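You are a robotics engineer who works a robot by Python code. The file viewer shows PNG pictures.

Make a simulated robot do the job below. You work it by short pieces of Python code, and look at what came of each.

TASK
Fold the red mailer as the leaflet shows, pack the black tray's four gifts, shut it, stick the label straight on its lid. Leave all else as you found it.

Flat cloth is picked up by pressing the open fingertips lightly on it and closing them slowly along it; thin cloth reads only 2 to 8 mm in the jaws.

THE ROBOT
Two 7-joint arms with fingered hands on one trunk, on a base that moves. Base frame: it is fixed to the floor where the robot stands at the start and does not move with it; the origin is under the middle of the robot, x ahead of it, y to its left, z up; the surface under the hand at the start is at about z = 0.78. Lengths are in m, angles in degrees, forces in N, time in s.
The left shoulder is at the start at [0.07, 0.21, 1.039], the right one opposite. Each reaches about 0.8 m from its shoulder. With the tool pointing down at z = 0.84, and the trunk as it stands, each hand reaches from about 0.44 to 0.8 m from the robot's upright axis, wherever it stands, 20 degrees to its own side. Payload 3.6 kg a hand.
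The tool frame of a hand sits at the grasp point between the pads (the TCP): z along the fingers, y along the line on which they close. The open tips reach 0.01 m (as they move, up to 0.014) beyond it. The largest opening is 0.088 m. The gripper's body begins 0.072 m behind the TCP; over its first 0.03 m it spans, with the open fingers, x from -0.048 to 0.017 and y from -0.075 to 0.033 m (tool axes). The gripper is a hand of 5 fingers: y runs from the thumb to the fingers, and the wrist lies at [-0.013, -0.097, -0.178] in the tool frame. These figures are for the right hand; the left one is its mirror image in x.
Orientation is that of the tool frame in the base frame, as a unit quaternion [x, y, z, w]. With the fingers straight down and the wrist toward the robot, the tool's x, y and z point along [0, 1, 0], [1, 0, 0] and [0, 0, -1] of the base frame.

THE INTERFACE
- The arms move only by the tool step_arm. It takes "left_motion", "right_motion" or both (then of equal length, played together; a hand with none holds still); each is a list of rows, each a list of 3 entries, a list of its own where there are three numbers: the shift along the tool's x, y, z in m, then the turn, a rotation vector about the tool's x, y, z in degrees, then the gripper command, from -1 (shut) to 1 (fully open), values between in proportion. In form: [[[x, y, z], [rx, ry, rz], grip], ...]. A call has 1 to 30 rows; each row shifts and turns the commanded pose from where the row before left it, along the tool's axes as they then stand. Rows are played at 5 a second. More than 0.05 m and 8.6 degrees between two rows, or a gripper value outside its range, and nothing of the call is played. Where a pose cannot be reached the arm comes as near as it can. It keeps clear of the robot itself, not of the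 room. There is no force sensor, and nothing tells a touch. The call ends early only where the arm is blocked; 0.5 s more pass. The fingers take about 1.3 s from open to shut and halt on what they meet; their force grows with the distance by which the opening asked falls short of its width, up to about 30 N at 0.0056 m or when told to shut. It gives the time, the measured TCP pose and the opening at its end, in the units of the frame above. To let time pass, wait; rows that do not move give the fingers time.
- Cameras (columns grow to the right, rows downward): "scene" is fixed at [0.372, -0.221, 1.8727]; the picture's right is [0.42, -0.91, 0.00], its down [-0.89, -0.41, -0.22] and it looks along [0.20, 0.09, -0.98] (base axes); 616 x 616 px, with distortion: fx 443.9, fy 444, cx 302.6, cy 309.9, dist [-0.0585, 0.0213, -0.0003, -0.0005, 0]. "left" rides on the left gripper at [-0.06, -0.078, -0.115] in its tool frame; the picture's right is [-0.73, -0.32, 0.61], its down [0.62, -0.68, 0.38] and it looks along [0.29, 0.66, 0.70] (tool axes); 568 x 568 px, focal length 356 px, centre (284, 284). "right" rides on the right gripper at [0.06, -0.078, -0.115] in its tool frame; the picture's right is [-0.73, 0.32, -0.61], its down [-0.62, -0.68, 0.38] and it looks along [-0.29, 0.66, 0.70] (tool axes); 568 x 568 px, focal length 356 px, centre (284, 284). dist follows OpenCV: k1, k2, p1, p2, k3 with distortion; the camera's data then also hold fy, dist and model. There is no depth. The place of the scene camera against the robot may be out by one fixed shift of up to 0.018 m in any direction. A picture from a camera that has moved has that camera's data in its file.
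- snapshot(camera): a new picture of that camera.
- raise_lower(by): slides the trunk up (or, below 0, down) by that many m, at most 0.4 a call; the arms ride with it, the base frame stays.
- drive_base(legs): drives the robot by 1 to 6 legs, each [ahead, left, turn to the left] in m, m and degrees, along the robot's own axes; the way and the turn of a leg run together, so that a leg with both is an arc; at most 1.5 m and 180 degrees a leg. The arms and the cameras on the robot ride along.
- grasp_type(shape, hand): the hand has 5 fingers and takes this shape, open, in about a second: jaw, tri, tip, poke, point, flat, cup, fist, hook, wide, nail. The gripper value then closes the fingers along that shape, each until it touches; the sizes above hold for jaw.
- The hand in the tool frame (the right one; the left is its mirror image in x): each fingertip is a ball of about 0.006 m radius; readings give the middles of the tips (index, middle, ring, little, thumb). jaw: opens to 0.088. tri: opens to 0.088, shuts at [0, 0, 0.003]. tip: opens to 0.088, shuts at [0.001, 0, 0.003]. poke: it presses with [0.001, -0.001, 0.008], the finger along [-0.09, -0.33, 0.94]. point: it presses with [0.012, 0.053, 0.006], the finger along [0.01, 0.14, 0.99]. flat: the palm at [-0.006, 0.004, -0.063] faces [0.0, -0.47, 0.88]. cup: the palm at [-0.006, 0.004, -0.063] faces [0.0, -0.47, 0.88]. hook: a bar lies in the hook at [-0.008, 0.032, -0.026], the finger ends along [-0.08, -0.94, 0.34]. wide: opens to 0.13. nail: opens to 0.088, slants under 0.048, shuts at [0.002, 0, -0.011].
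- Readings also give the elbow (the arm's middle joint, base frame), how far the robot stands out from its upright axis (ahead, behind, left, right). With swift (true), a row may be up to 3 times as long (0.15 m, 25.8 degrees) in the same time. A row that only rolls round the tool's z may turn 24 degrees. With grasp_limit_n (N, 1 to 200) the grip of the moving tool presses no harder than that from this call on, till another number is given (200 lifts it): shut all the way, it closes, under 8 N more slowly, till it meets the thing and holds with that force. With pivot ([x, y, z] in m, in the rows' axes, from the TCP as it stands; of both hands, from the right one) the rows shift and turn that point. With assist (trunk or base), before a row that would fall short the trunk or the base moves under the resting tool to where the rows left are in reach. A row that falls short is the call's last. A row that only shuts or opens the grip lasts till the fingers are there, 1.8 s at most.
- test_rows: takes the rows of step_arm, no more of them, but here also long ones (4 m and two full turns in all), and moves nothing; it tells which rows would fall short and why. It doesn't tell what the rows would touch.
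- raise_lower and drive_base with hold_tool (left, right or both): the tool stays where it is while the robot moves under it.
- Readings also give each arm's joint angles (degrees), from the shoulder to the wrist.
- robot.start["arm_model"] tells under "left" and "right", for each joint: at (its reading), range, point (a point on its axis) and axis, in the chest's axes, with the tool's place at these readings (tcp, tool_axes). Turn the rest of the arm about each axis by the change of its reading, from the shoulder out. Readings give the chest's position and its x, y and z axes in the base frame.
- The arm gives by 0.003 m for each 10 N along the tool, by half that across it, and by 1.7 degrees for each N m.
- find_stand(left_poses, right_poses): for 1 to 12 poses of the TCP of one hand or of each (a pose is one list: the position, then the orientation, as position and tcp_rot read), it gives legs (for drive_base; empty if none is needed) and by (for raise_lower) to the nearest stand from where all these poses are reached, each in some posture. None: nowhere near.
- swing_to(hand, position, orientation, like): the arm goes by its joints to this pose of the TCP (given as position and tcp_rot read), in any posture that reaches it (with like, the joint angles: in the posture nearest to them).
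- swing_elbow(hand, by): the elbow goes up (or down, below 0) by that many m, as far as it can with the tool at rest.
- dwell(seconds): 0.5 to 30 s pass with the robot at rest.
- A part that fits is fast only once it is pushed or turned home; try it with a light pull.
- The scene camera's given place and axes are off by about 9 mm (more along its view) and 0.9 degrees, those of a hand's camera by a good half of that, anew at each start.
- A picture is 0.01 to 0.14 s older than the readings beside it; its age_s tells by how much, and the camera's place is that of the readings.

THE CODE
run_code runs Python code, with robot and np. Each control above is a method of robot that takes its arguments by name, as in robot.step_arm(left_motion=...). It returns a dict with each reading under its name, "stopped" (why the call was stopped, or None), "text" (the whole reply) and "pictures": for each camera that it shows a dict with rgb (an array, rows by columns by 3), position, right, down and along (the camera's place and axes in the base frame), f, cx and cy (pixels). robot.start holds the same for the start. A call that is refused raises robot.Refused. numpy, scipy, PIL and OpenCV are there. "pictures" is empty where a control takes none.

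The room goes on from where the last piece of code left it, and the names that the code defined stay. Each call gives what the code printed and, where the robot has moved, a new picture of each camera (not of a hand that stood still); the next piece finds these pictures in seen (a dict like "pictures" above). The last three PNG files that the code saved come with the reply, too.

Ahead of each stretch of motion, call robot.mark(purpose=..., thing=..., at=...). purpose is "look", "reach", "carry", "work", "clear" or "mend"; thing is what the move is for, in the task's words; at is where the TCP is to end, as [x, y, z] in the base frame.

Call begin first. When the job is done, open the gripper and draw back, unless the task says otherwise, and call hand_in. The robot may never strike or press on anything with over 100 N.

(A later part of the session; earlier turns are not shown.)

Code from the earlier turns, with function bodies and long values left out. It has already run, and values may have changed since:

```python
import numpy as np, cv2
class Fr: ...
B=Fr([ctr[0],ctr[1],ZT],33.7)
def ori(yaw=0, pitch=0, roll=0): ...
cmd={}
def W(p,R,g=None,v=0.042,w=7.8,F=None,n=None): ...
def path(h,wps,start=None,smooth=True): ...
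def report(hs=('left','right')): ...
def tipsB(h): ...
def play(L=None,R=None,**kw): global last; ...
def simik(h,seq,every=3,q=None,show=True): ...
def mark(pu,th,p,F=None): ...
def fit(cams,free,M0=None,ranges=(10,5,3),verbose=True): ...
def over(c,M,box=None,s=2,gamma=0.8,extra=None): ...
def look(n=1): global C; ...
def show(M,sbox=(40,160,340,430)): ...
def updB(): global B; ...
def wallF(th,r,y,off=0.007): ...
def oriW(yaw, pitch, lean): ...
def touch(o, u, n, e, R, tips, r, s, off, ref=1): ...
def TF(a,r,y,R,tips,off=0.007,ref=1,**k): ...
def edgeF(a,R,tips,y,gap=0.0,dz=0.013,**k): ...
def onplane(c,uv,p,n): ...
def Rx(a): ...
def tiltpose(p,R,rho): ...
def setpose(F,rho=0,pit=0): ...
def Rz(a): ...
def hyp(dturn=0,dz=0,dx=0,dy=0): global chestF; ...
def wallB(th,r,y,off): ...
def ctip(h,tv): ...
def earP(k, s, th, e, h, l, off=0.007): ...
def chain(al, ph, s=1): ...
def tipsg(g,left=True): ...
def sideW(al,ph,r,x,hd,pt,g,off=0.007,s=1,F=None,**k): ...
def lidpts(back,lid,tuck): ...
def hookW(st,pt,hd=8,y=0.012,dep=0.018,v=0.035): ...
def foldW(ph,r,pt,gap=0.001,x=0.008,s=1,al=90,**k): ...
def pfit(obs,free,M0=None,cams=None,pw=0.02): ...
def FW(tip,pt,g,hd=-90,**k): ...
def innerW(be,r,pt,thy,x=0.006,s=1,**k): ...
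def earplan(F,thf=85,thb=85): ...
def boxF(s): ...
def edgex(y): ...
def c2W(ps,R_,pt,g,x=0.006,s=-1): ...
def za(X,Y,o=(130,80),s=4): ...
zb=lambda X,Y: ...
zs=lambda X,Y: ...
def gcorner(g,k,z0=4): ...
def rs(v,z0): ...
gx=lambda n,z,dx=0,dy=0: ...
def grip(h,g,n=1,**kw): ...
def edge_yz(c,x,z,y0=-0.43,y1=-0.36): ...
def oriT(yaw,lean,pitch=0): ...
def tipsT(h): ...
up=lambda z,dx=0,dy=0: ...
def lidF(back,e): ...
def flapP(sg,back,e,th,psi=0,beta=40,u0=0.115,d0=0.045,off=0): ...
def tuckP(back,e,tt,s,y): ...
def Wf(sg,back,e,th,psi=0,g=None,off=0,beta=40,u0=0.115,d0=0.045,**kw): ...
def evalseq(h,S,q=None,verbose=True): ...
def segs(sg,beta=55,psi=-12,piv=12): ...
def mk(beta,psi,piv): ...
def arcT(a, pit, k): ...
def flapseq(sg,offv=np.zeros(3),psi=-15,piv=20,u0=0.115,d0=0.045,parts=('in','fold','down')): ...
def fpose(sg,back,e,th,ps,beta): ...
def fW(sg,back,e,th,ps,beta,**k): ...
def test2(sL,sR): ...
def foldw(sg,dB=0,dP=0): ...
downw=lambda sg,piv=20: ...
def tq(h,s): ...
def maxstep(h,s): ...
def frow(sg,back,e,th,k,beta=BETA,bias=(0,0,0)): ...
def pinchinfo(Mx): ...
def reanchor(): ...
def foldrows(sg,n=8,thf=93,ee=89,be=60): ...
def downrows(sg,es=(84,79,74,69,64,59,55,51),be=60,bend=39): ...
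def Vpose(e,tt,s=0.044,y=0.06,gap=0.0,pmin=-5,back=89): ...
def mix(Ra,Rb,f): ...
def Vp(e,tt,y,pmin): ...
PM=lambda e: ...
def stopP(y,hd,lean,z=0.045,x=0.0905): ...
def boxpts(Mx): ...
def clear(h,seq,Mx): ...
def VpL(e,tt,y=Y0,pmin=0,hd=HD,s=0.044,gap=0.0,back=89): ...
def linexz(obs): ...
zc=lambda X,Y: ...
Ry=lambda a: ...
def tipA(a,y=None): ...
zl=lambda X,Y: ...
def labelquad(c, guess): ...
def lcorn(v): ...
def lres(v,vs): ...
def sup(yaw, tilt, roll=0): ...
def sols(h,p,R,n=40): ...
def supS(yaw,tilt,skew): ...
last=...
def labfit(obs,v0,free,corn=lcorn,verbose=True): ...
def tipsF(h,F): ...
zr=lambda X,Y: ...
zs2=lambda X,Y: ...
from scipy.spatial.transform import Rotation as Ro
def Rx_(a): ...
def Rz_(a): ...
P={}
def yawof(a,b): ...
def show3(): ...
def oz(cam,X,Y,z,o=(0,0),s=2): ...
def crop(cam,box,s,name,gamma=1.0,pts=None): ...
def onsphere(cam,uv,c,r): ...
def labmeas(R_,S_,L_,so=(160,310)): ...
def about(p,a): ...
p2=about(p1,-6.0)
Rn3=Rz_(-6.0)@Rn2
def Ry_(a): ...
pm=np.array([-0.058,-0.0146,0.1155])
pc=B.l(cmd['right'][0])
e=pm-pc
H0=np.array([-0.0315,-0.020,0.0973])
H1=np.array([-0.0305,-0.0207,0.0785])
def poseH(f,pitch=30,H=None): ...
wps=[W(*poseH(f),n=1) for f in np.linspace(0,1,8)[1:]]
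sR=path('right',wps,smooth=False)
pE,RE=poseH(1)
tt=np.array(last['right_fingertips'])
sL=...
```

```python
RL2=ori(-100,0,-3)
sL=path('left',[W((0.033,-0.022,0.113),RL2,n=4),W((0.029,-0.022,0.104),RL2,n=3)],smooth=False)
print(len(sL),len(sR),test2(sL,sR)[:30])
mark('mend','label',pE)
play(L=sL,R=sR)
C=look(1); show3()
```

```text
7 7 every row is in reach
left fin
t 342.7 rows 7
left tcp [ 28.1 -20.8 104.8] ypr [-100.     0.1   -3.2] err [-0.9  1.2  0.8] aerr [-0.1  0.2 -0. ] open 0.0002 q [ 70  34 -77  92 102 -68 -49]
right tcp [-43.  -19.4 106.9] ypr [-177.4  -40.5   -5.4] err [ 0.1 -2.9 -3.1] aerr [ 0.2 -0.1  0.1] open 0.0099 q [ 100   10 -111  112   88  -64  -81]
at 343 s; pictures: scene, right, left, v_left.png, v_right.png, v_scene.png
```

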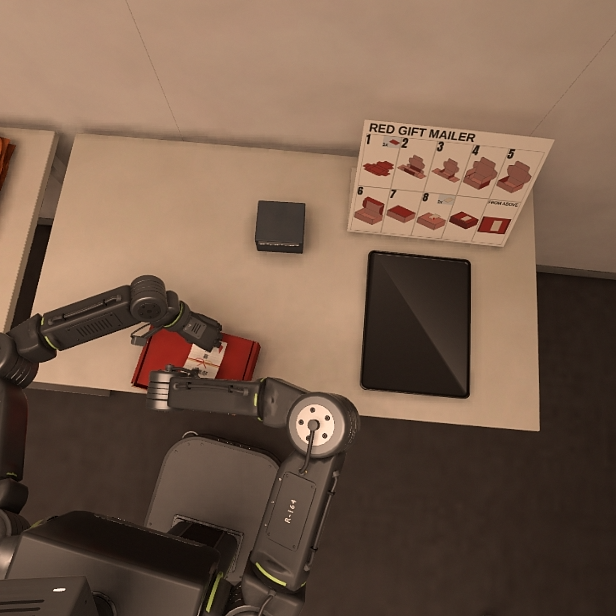

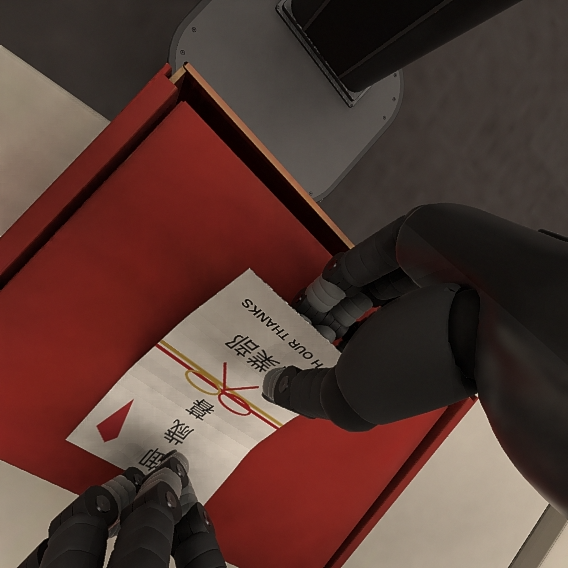

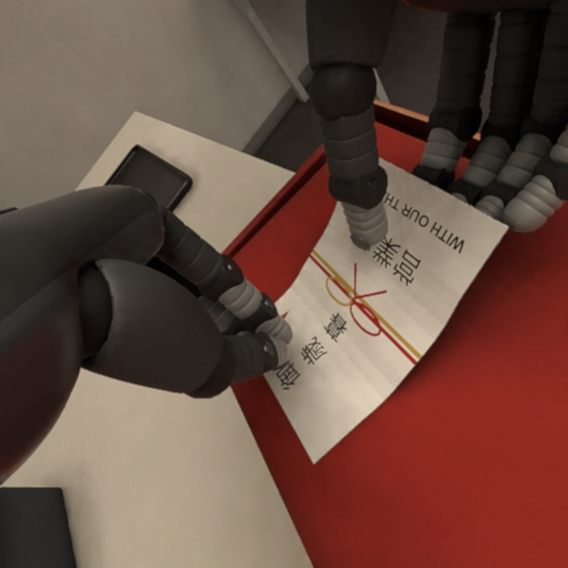

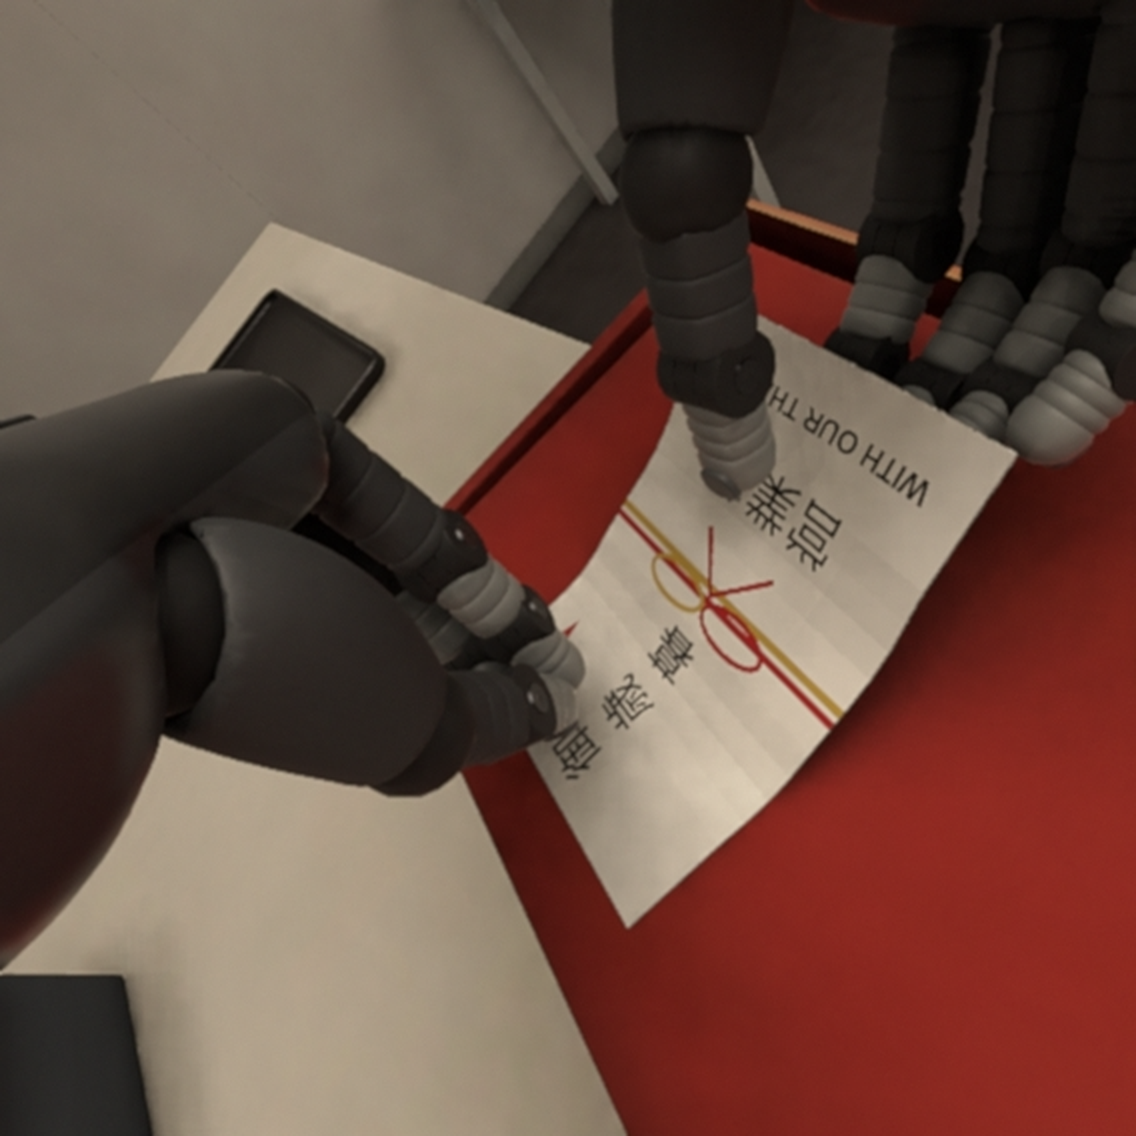

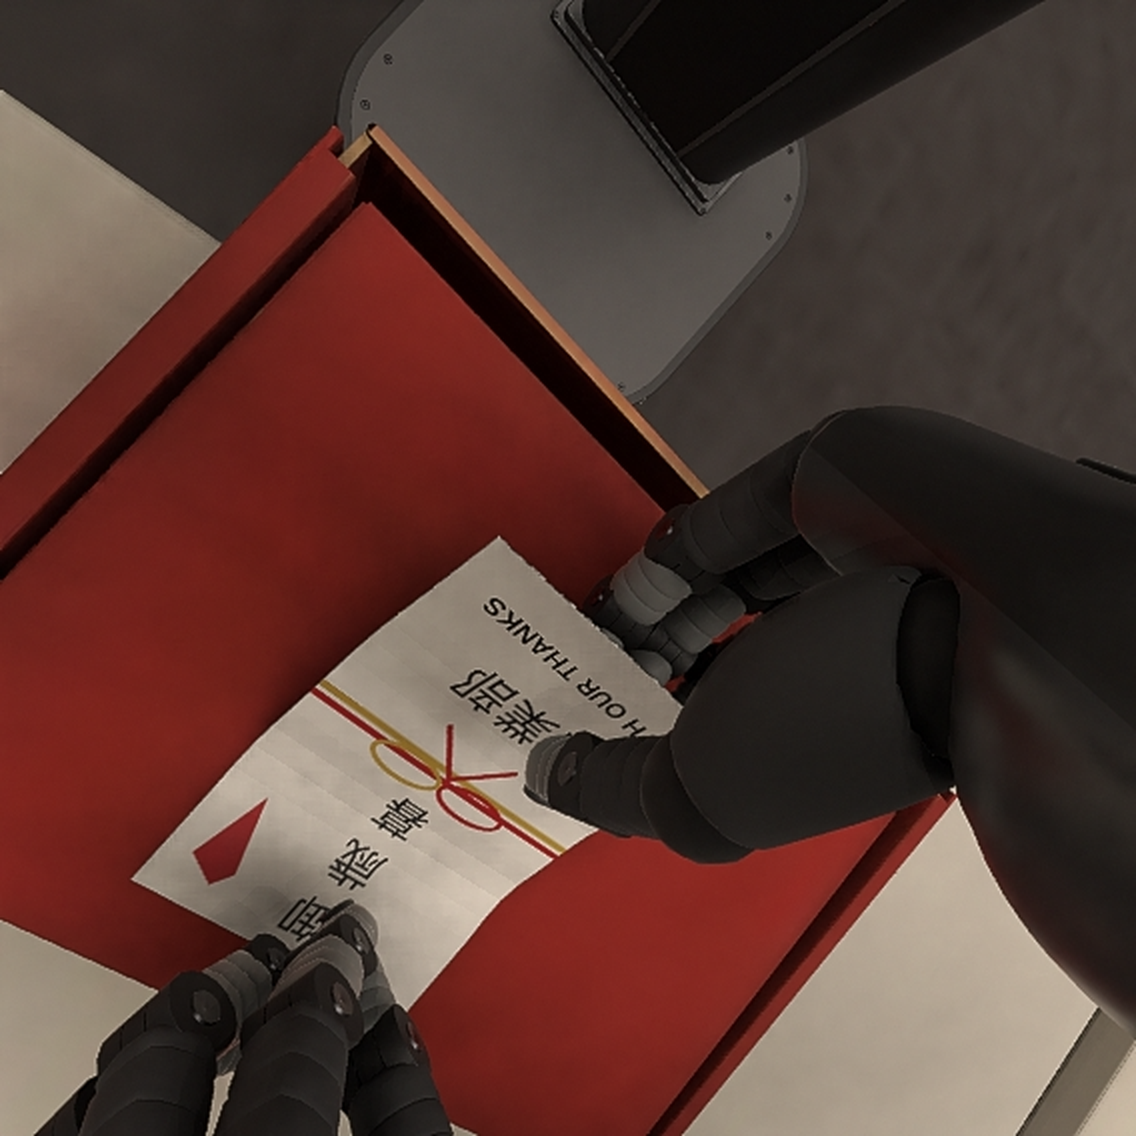

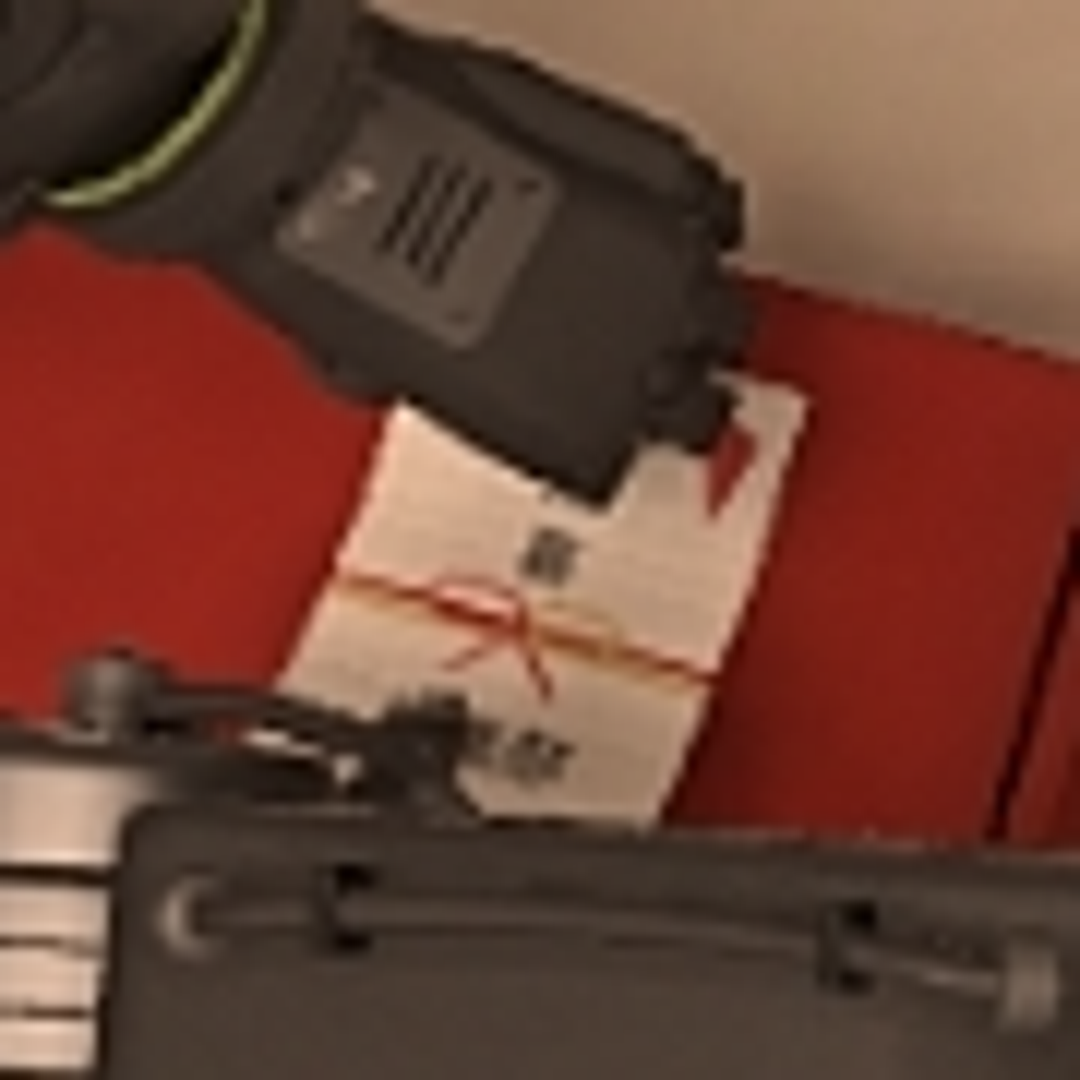

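```python
labmeas({'farR':(131,879),'nearR':(499,536),'midR':(316,683),'midL':(565,854)},
        {'farR':(812,398),'midL':(333,574),'midR':(717,677)},
        {'farL':(628,929),'midL':(838,723),'midR':(624,504),'nearL':(1018,453)})
print('farL',oz('left',628,929,.078),'farR',oz('right',131,879,.078))
print('nearL',onsphere('left',za(1018,453,(0,0),2),P['midL'],57))
print('nearR',onsphere('right',za(499,536,(0,0),2),P['midR'],57))
print('mid',yawof('midR','midL'))
print(tipsB('right'))
for nm,cam,X,Y,z in [('lidB','right',0,920,.078),('lidB','right',155,989,.078),('lidB','right',475,1134,.078),('lidFR','right',369,202,.0735),
   ('lidB1','left',465,775,.078),('lidB2','left',626,1130,.078),('h1L','left',752,818,.078),('h1R','right',228,772,.078)]:
    print(nm,cam,np.round(oz(cam,X,Y,z),1))
```

```text
farR [ 48.5 -59.   79.6] [[-1.8, -1.1], [-0.4, -0.1]]
midR [ -9.8 -59.   84.7] [[-1.3, -0.4], [-0.5, 0.9], [-2.7, 2.6]]
midL [-10.4  18.7  83.6] [[-2.7, -0.3], [-0.9, 0.6], [-3.2, 0.9]]
farL [47.7568 19.2817 78.    ] farR [ 49.6211 -57.7682  78.    ]
nearL [[-65.3  11.   96.7]
 [-57.4  20.4 115.8]]
nearR [[-60.5 -44.1  63.1]
 [-58.9 -58.7 113.6]]
mid (np.float64(90.44140089646389), np.float64(77.6573412066174))
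[[-49.6 -23.3  95.9]
 [-51.1  -9.7  98. ]
 [-52.7   3.5 101.3]
 [-61.5  16.3 108.1]
 [-31.1 -19.6 112.7]]
lidB right [ 69.7 -72.4  78. ]
lidB right [ 69.2 -36.5  78. ]
lidB right [68.2 63.5 78. ]
lidFR right [ -92.7 -115.6   73.5]
lidB1 left [ 67.  -37.7  78. ]
lidB2 left [67.  45.4 78. ]
h1L left [13.5 19.5 78. ]
h1R right [ 19.  -57.9  78. ]
at 343 s; pictures: none, as the robot has not moved
```

```python
sL=path('left',[W((0.027,-0.021,0.091),RL2,n=1),W((0.027,-0.021,0.0825),RL2,n=2)],smooth=False)
mark('work','label',(0.027,-0.021,0.0825))
play(L=sL)
p3=pE+np.array([-0.008,0,-0.002])
sR=path('right',[W(p3,RE,n=3)],smooth=False)
mark('clear','label',p3)
play(R=sR)
report()
C=look(1); show3()
```

```text
t 344.0 rows 3
left tcp [ 26.4 -18.7  85.4] ypr [-100.     0.4   -3. ] err [-0.6  2.3  2.9] aerr [-0.4  0.  -0. ] open 0.0002 q [ 68  34 -77  91 101 -67 -50]
t 345.0 rows 3
right tcp [-52.6 -20.4 106.1] ypr [-177.3  -40.6   -5.6] err [-1.5 -3.9 -1.9] aerr [ 0.3 -0.1  0.2] open 0.0099 q [ 100   10 -111  113   87  -64  -79]
left tcp [ 26.4 -18.7  85.4] ypr [-99.9  -0.1  -3.1] err [-0.6  2.3  2.9] aerr [0.1 0.1 0.1] open 0.0002 q [ 68  33 -77  91 101 -67 -50]
right tcp [-52.6 -20.4 106.1] ypr [-177.3  -40.6   -5.6] err [-1.5 -3.9 -1.9] aerr [ 0.3 -0.1  0.2] open 0.0099 q [ 100   10 -111  113   87  -64  -79]
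at 345 s; pictures: scene, right, left, v_left.png, v_right.png, v_scene.png
```

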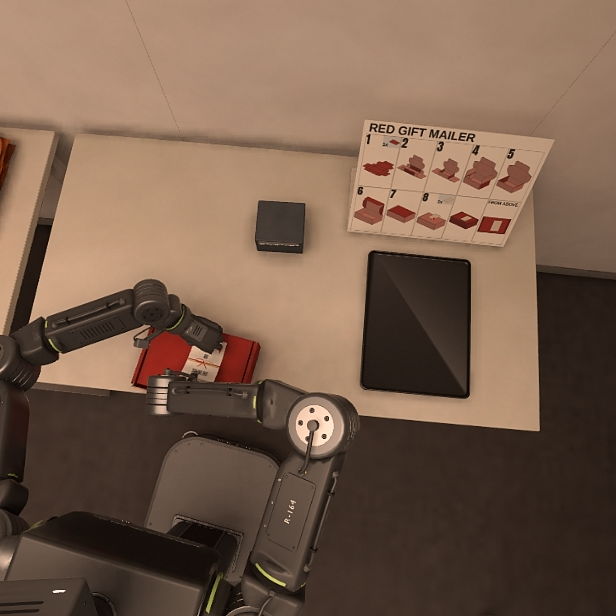

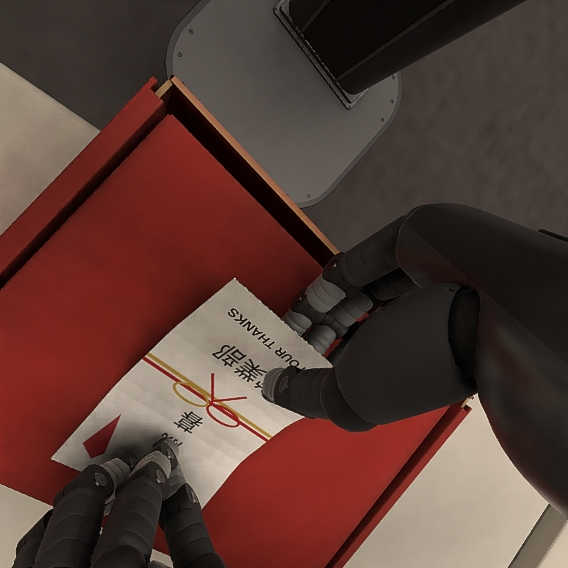

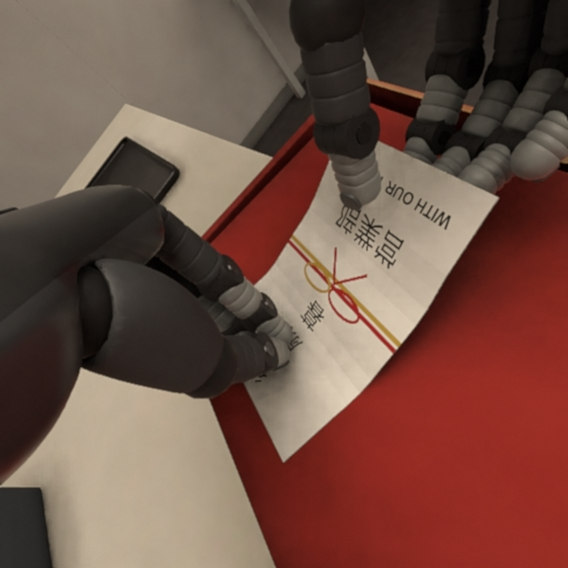

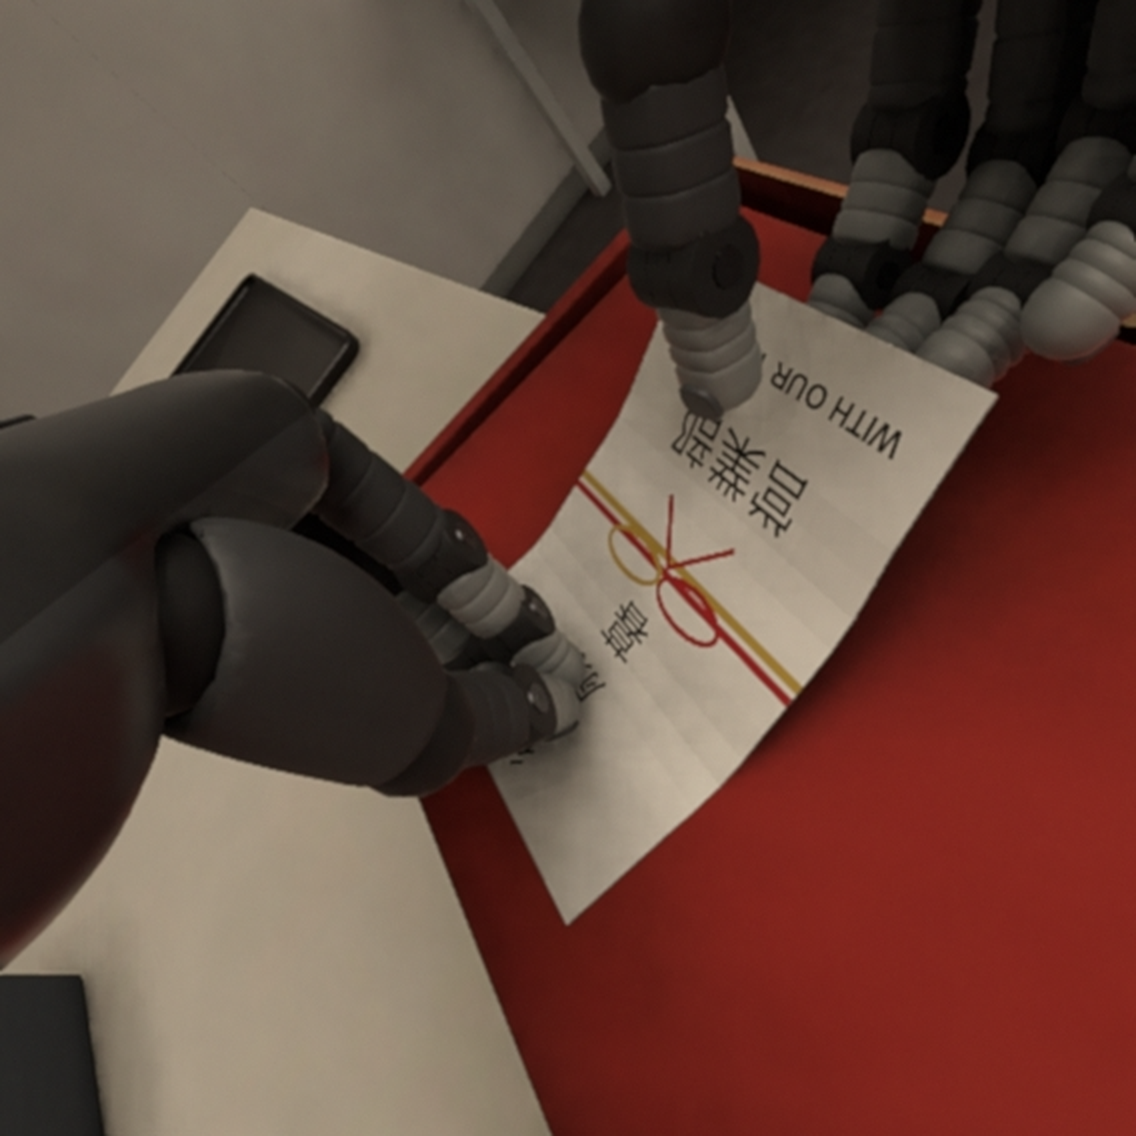

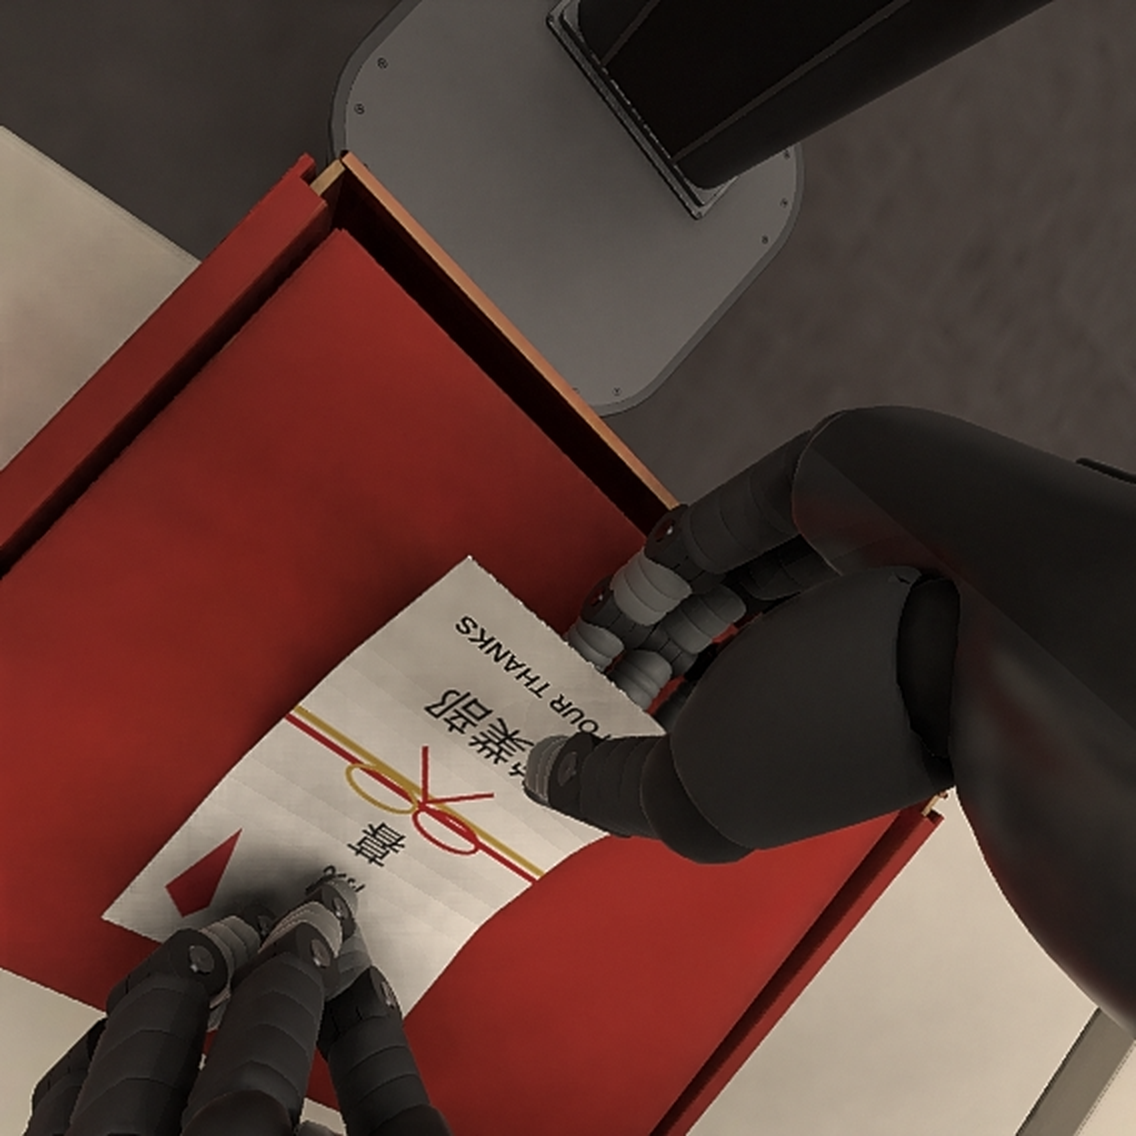

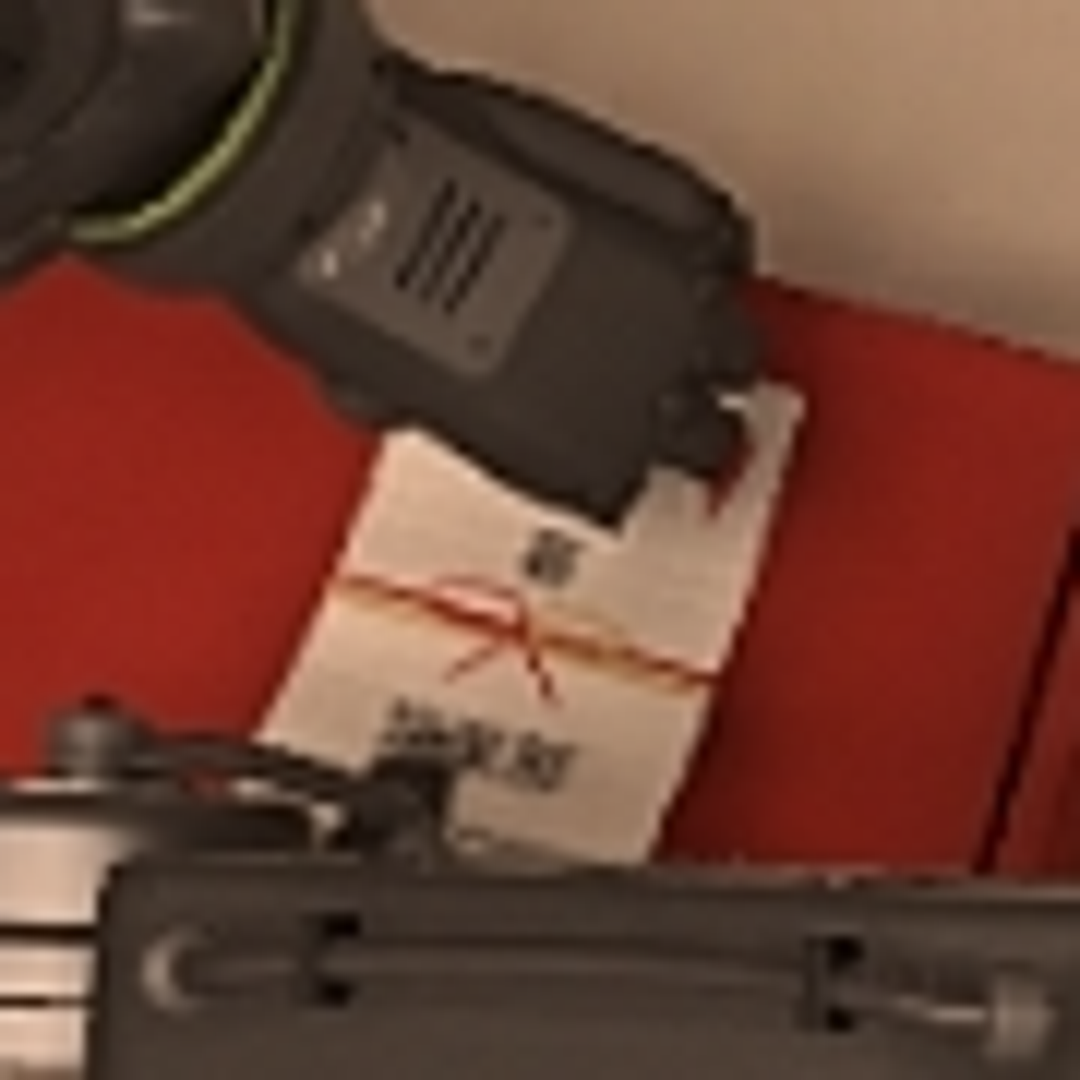

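```python
p4=np.array([-0.088,-0.030,0.112])
sR=path('right',[W((-0.061,-0.0175,0.107),RE,n=1),W((-0.075,-0.021,0.108),RE,n=1),W(p4,RE,n=1)],smooth=False)
print(tq('right',sR)[:30])
mark('clear','label',p4)
play(R=sR)
sL=path('left',[W((0.028,0.004,0.083),RL2,n=3)],smooth=False)
mark('work','label',(0.028,0.004,0.083))
play(L=sL)
C=look(1); show3()
```

```text
every row is in reach
right fi
t 346.8 rows 3
right tcp [-89.4 -32.7 108.7] ypr [-177.2  -40.6   -5.5] err [-1.4 -2.7 -3.3] aerr [ 0.2 -0.1  0.3] open 0.0099 q [ 102   11 -112  122   84  -64  -71]
t 347.8 rows 3
left tcp [27.6  3.4 86.6] ypr [-99.9   0.   -3.1] err [-0.4 -0.6  3.6] aerr [0.  0.1 0.1] open 0.0002 q [ 67  37 -76  92 102 -68 -53]
at 348 s; pictures: scene, right, left, v_left.png, v_right.png, v_scene.png
```

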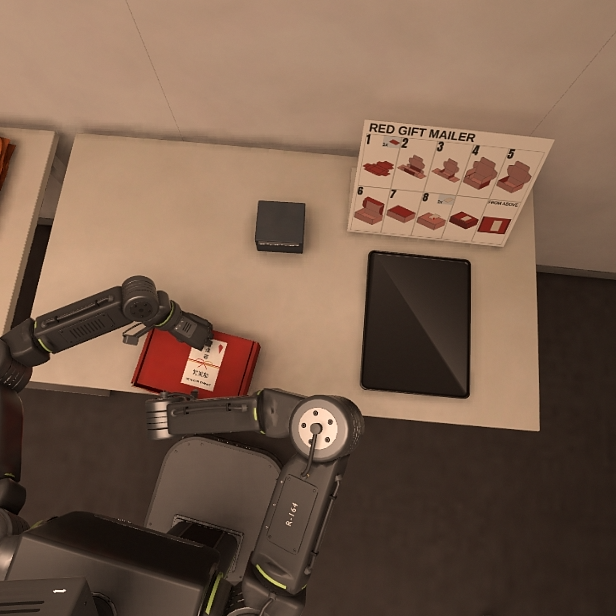

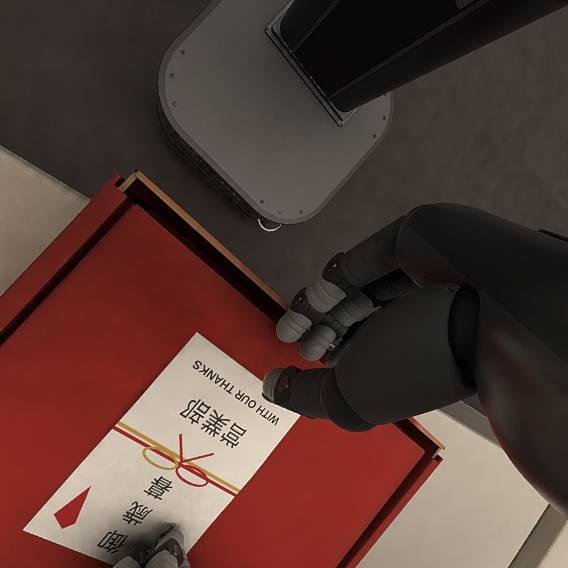

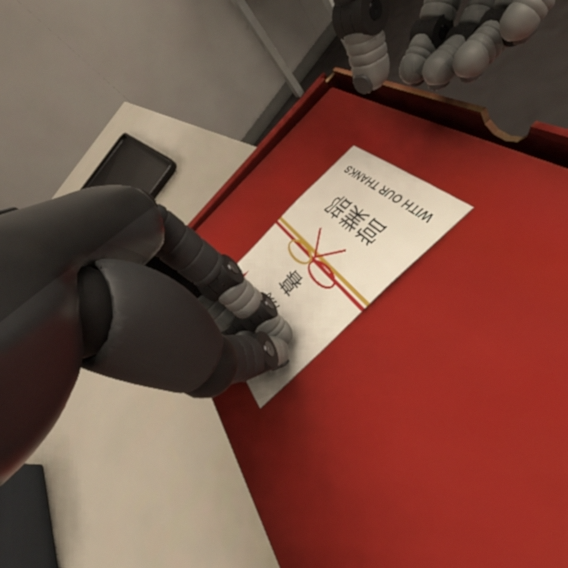

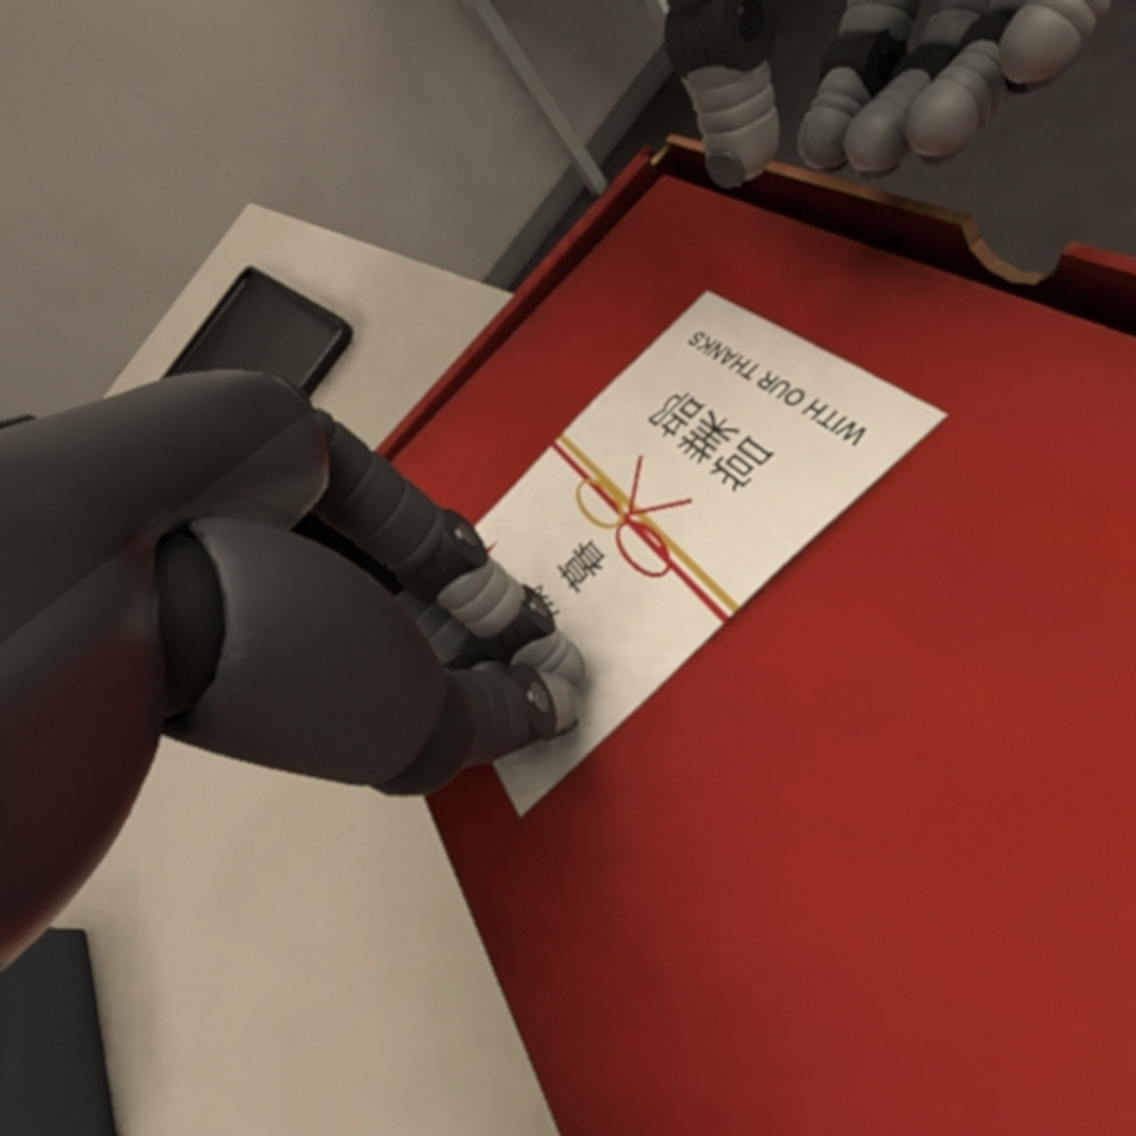

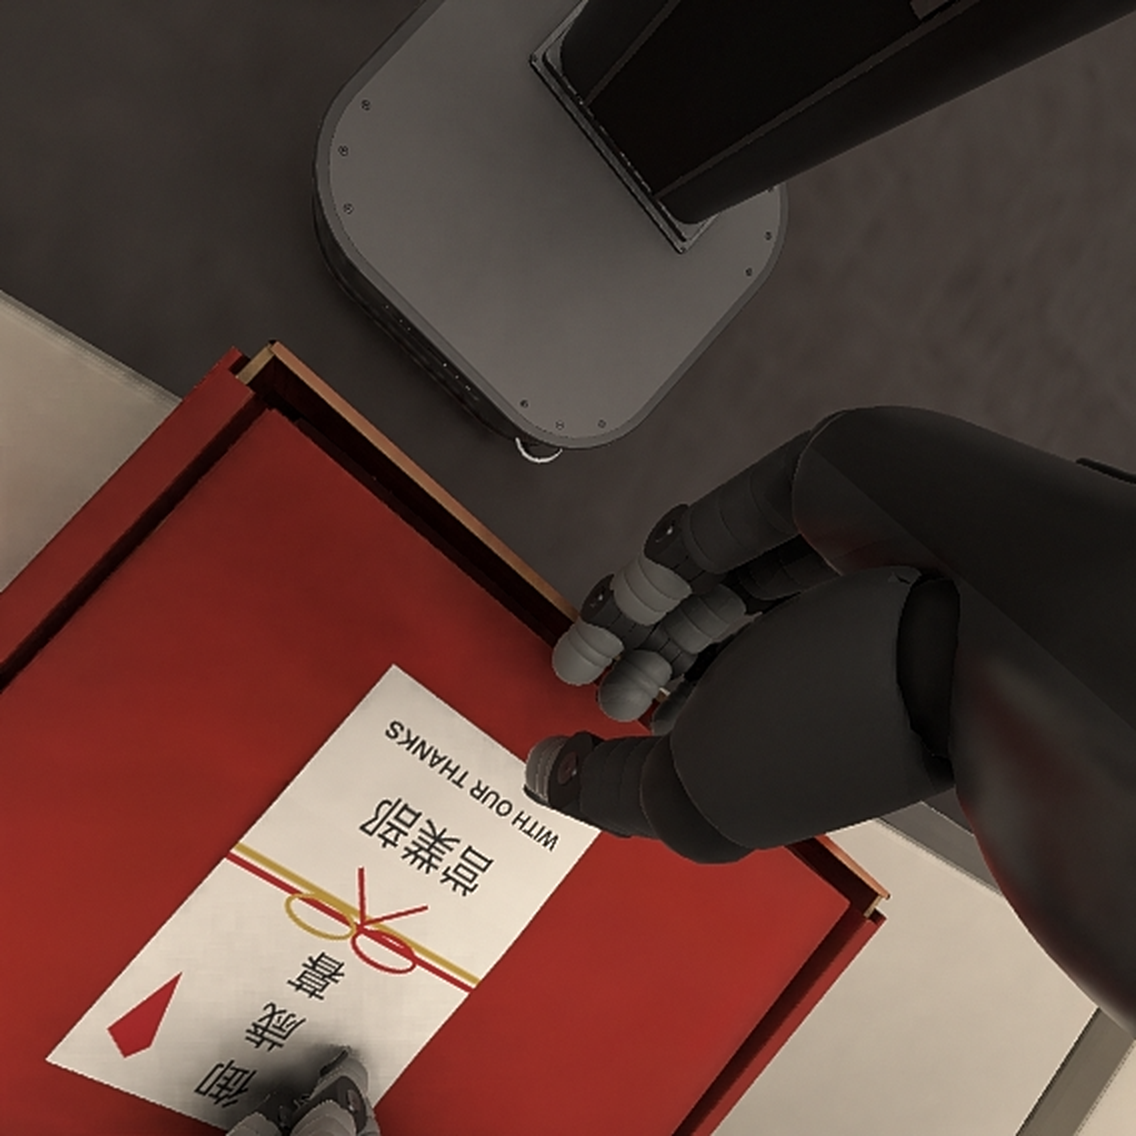

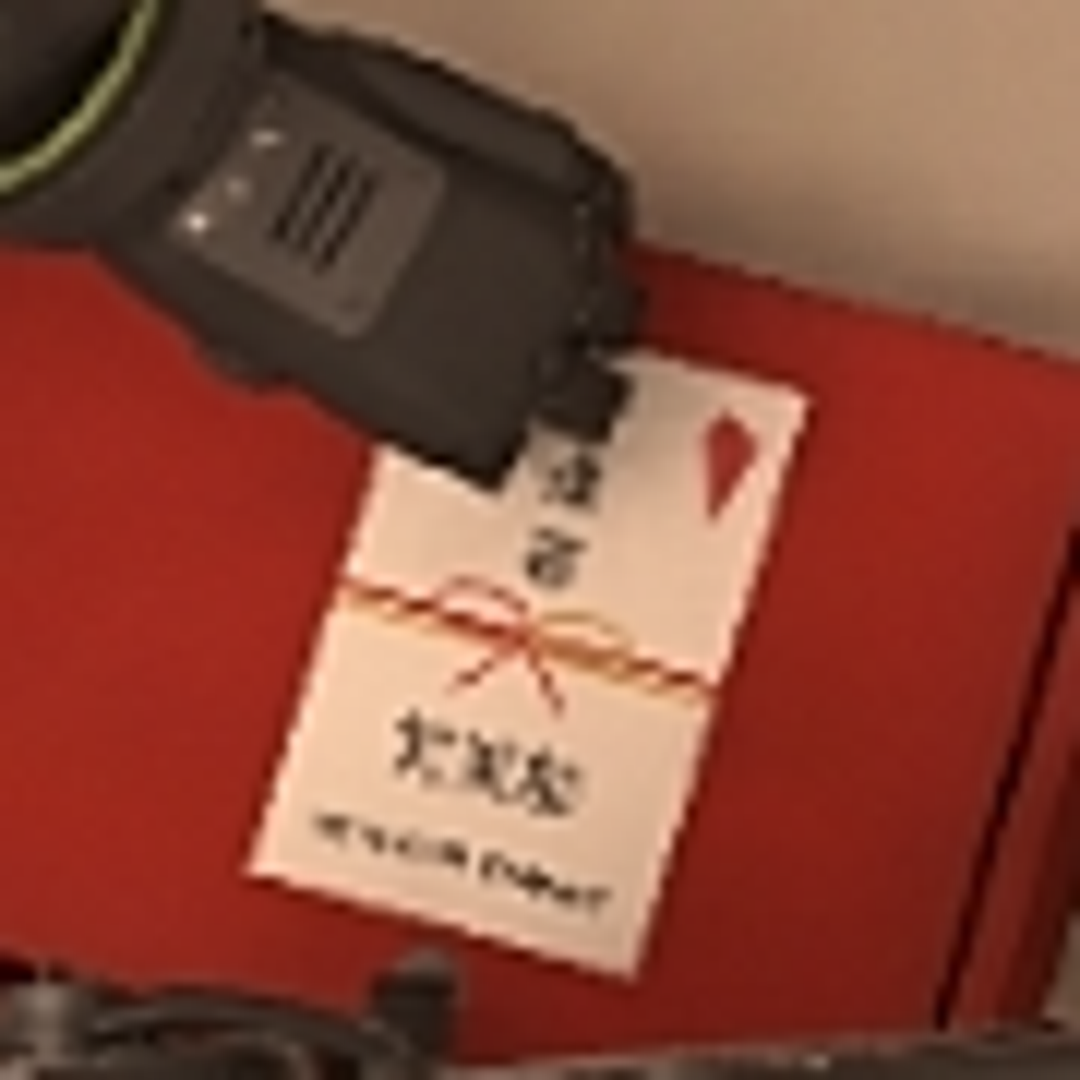

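```python
for nm,cam,X,Y,z in [('fwR out','right',280,341,.076),('fw out','right',577,607,.076),('fwL out','right',888,895,.076),('lidFR','right',272,408,.0735),('lidFL','right',849,904,.0735),
   ('tab1','right',0,300,0),('tab2','right',180,403,0),('tab3','right',1000,893,0),
   ('nearR','right',394,664,.075),('farR','right',45,1059,.0775),('nearL','left',948,414,.075),('farL','left',521,818,.0775),('nearR','left',707,290,.075)]:
    print(nm,cam,np.round(oz(cam,X,Y,z),1))
def zl(x): return 0.0830-0.031*(0.028-x)
pts=[(0.028,-0.046),(0.0,-0.046),(0.0,0.006),(-0.028,0.006),(-0.028,-0.046),(-0.055,-0.046),(-0.055,0.006)]
sL=path('left',[W((x,y,zl(x)),RL2,v=0.0105) for x,y in pts],smooth=False)
print(len(sL),tq('left',sL[:30])[:40]); simik('left',sL,5)
Rq=Ry_(-9)@RE
sR=path('right',[W((-0.112,-0.042,0.108),mix(RE,Rq,0.3),g=-1,n=2),W((-0.124,-0.055,0.092),mix(RE,Rq,0.7),n=2),W((-0.123,-0.060,0.060),Rq,n=3)],smooth=False)
print(tq('right',sR)[:40]); simik('right',sR,2)
```

```text
fwR out right [-103.9 -123.7   76. ]
fw out right [-105.1  -33.7   76. ]
fwL out right [-104.8  122.7   76. ]
lidFR right [ -92.4 -116.2   73.5]
lidFL right [-93.8 114.4  73.5]
tab1 right [ -63.2 -185.6    0. ]
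tab2 right [ -72.5 -138.2    0. ]
tab3 right [-148.   295.9    0. ]
nearR right [-65.7 -58.9  75. ]
farR right [ 50.8 -57.8  77.5]
nearL left [-67.9  17.5  75. ]
farL left [48.9 17.7 77.5]
nearR left [-67.5 -60.4  75. ]
28 every row is in reach
left fingertips at
0 [ 69.  35. -79.  90. 104. -66. -53.] e0.0 a0.0 m14 elb [-131.  300.  277.] wr [ 66.  85. 260.]
5 [ 73.  31. -86.  92. 105. -60. -48.] e0.0 a0.0 m20 elb [-116.  281.  290.] wr [ 54.  46. 260.]
10 [ 74.  38. -88.  98. 106. -59. -50.] e0.0 a0.0 m21 elb [-134.  314.  297.] wr [ 38.  81. 259.]
15 [ 73.  43. -89. 105. 104. -57. -47.] e0.0 a0.0 m23 elb [-148.  333.  300.] wr [ 10.  90. 258.]
20 [ 74.  36. -90. 105. 100. -55. -40.] e0.0 a0.0 m25 elb [-128.  304.  295.] wr [  4.  46. 258.]
25 [ 73.  43. -90. 111.  99. -55. -40.] e0.0 a0.0 m25 elb [-150.  334.  296.] wr [-17.  77. 257.]
27 [ 72.  46. -89. 112. 101. -56. -43.] e0.0 a0.0 m25 elb [-162.  348.  298.] wr [-17.  98. 257.]
min margin 14.6 bad 0
every row is in reach
right fingertips a
0 [ 103.   10. -113.  124.   82.  -63.  -67.] e0.0 a0.0 m18 elb [ -72. -301.  426.] wr [-146.  -43.  308.]
2 [ 104.    9. -116.  130.   75.  -63.  -58.] e0.0 a0.0 m14 elb [ -72. -295.  428.] wr [-175.  -56.  295.]
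4 [ 102.    8. -120.  132.   67.  -64.  -52.] e0.0 a0.0 m12 elb [ -70. -290.  416.] wr [-190.  -64.  273.]
6 [  98.    7. -122.  131.   60.  -65.  -50.] e0.0 a0.0 m12 elb [ -67. -286.  396.] wr [-195.  -67.  250.]
min margin 12.1 bad 0
at 348 s; pictures: scene
```

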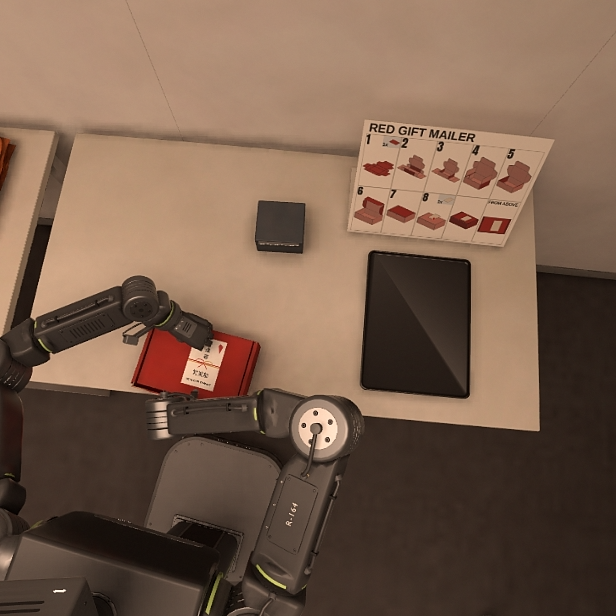

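```python
sLa=sL[:13]
sRa=sR+[sR[-1]]*(13-len(sR))
print(test2(sLa,sRa)[:30])
mark('work','label',(0.0,0.006,zl(0)))
play(L=sLa,R=sRa)
C=look(1); show3()
```

```text
every row is in reach
left fin
t 350.8 rows 13
left tcp [-3.8  3.6 85.2] ypr [-99.8   0.1  -2.7] err [ 0.4 -2.4  3.2] aerr [-0.2 -0.2  0.2] open 0.0002 q [ 65  40 -76 101 100 -66 -48]
right tcp [-125.1  -61.5   56.3] ypr [-176.5  -49.6   -5. ] err [-2.1 -1.5 -3.7] aerr [ 0.1 -0.1  0.2] open 0.0003 q [  96    8 -122  132   58  -67  -50]
at 351 s; pictures: scene, right, left, v_left.png, v_right.png, v_scene.png
```

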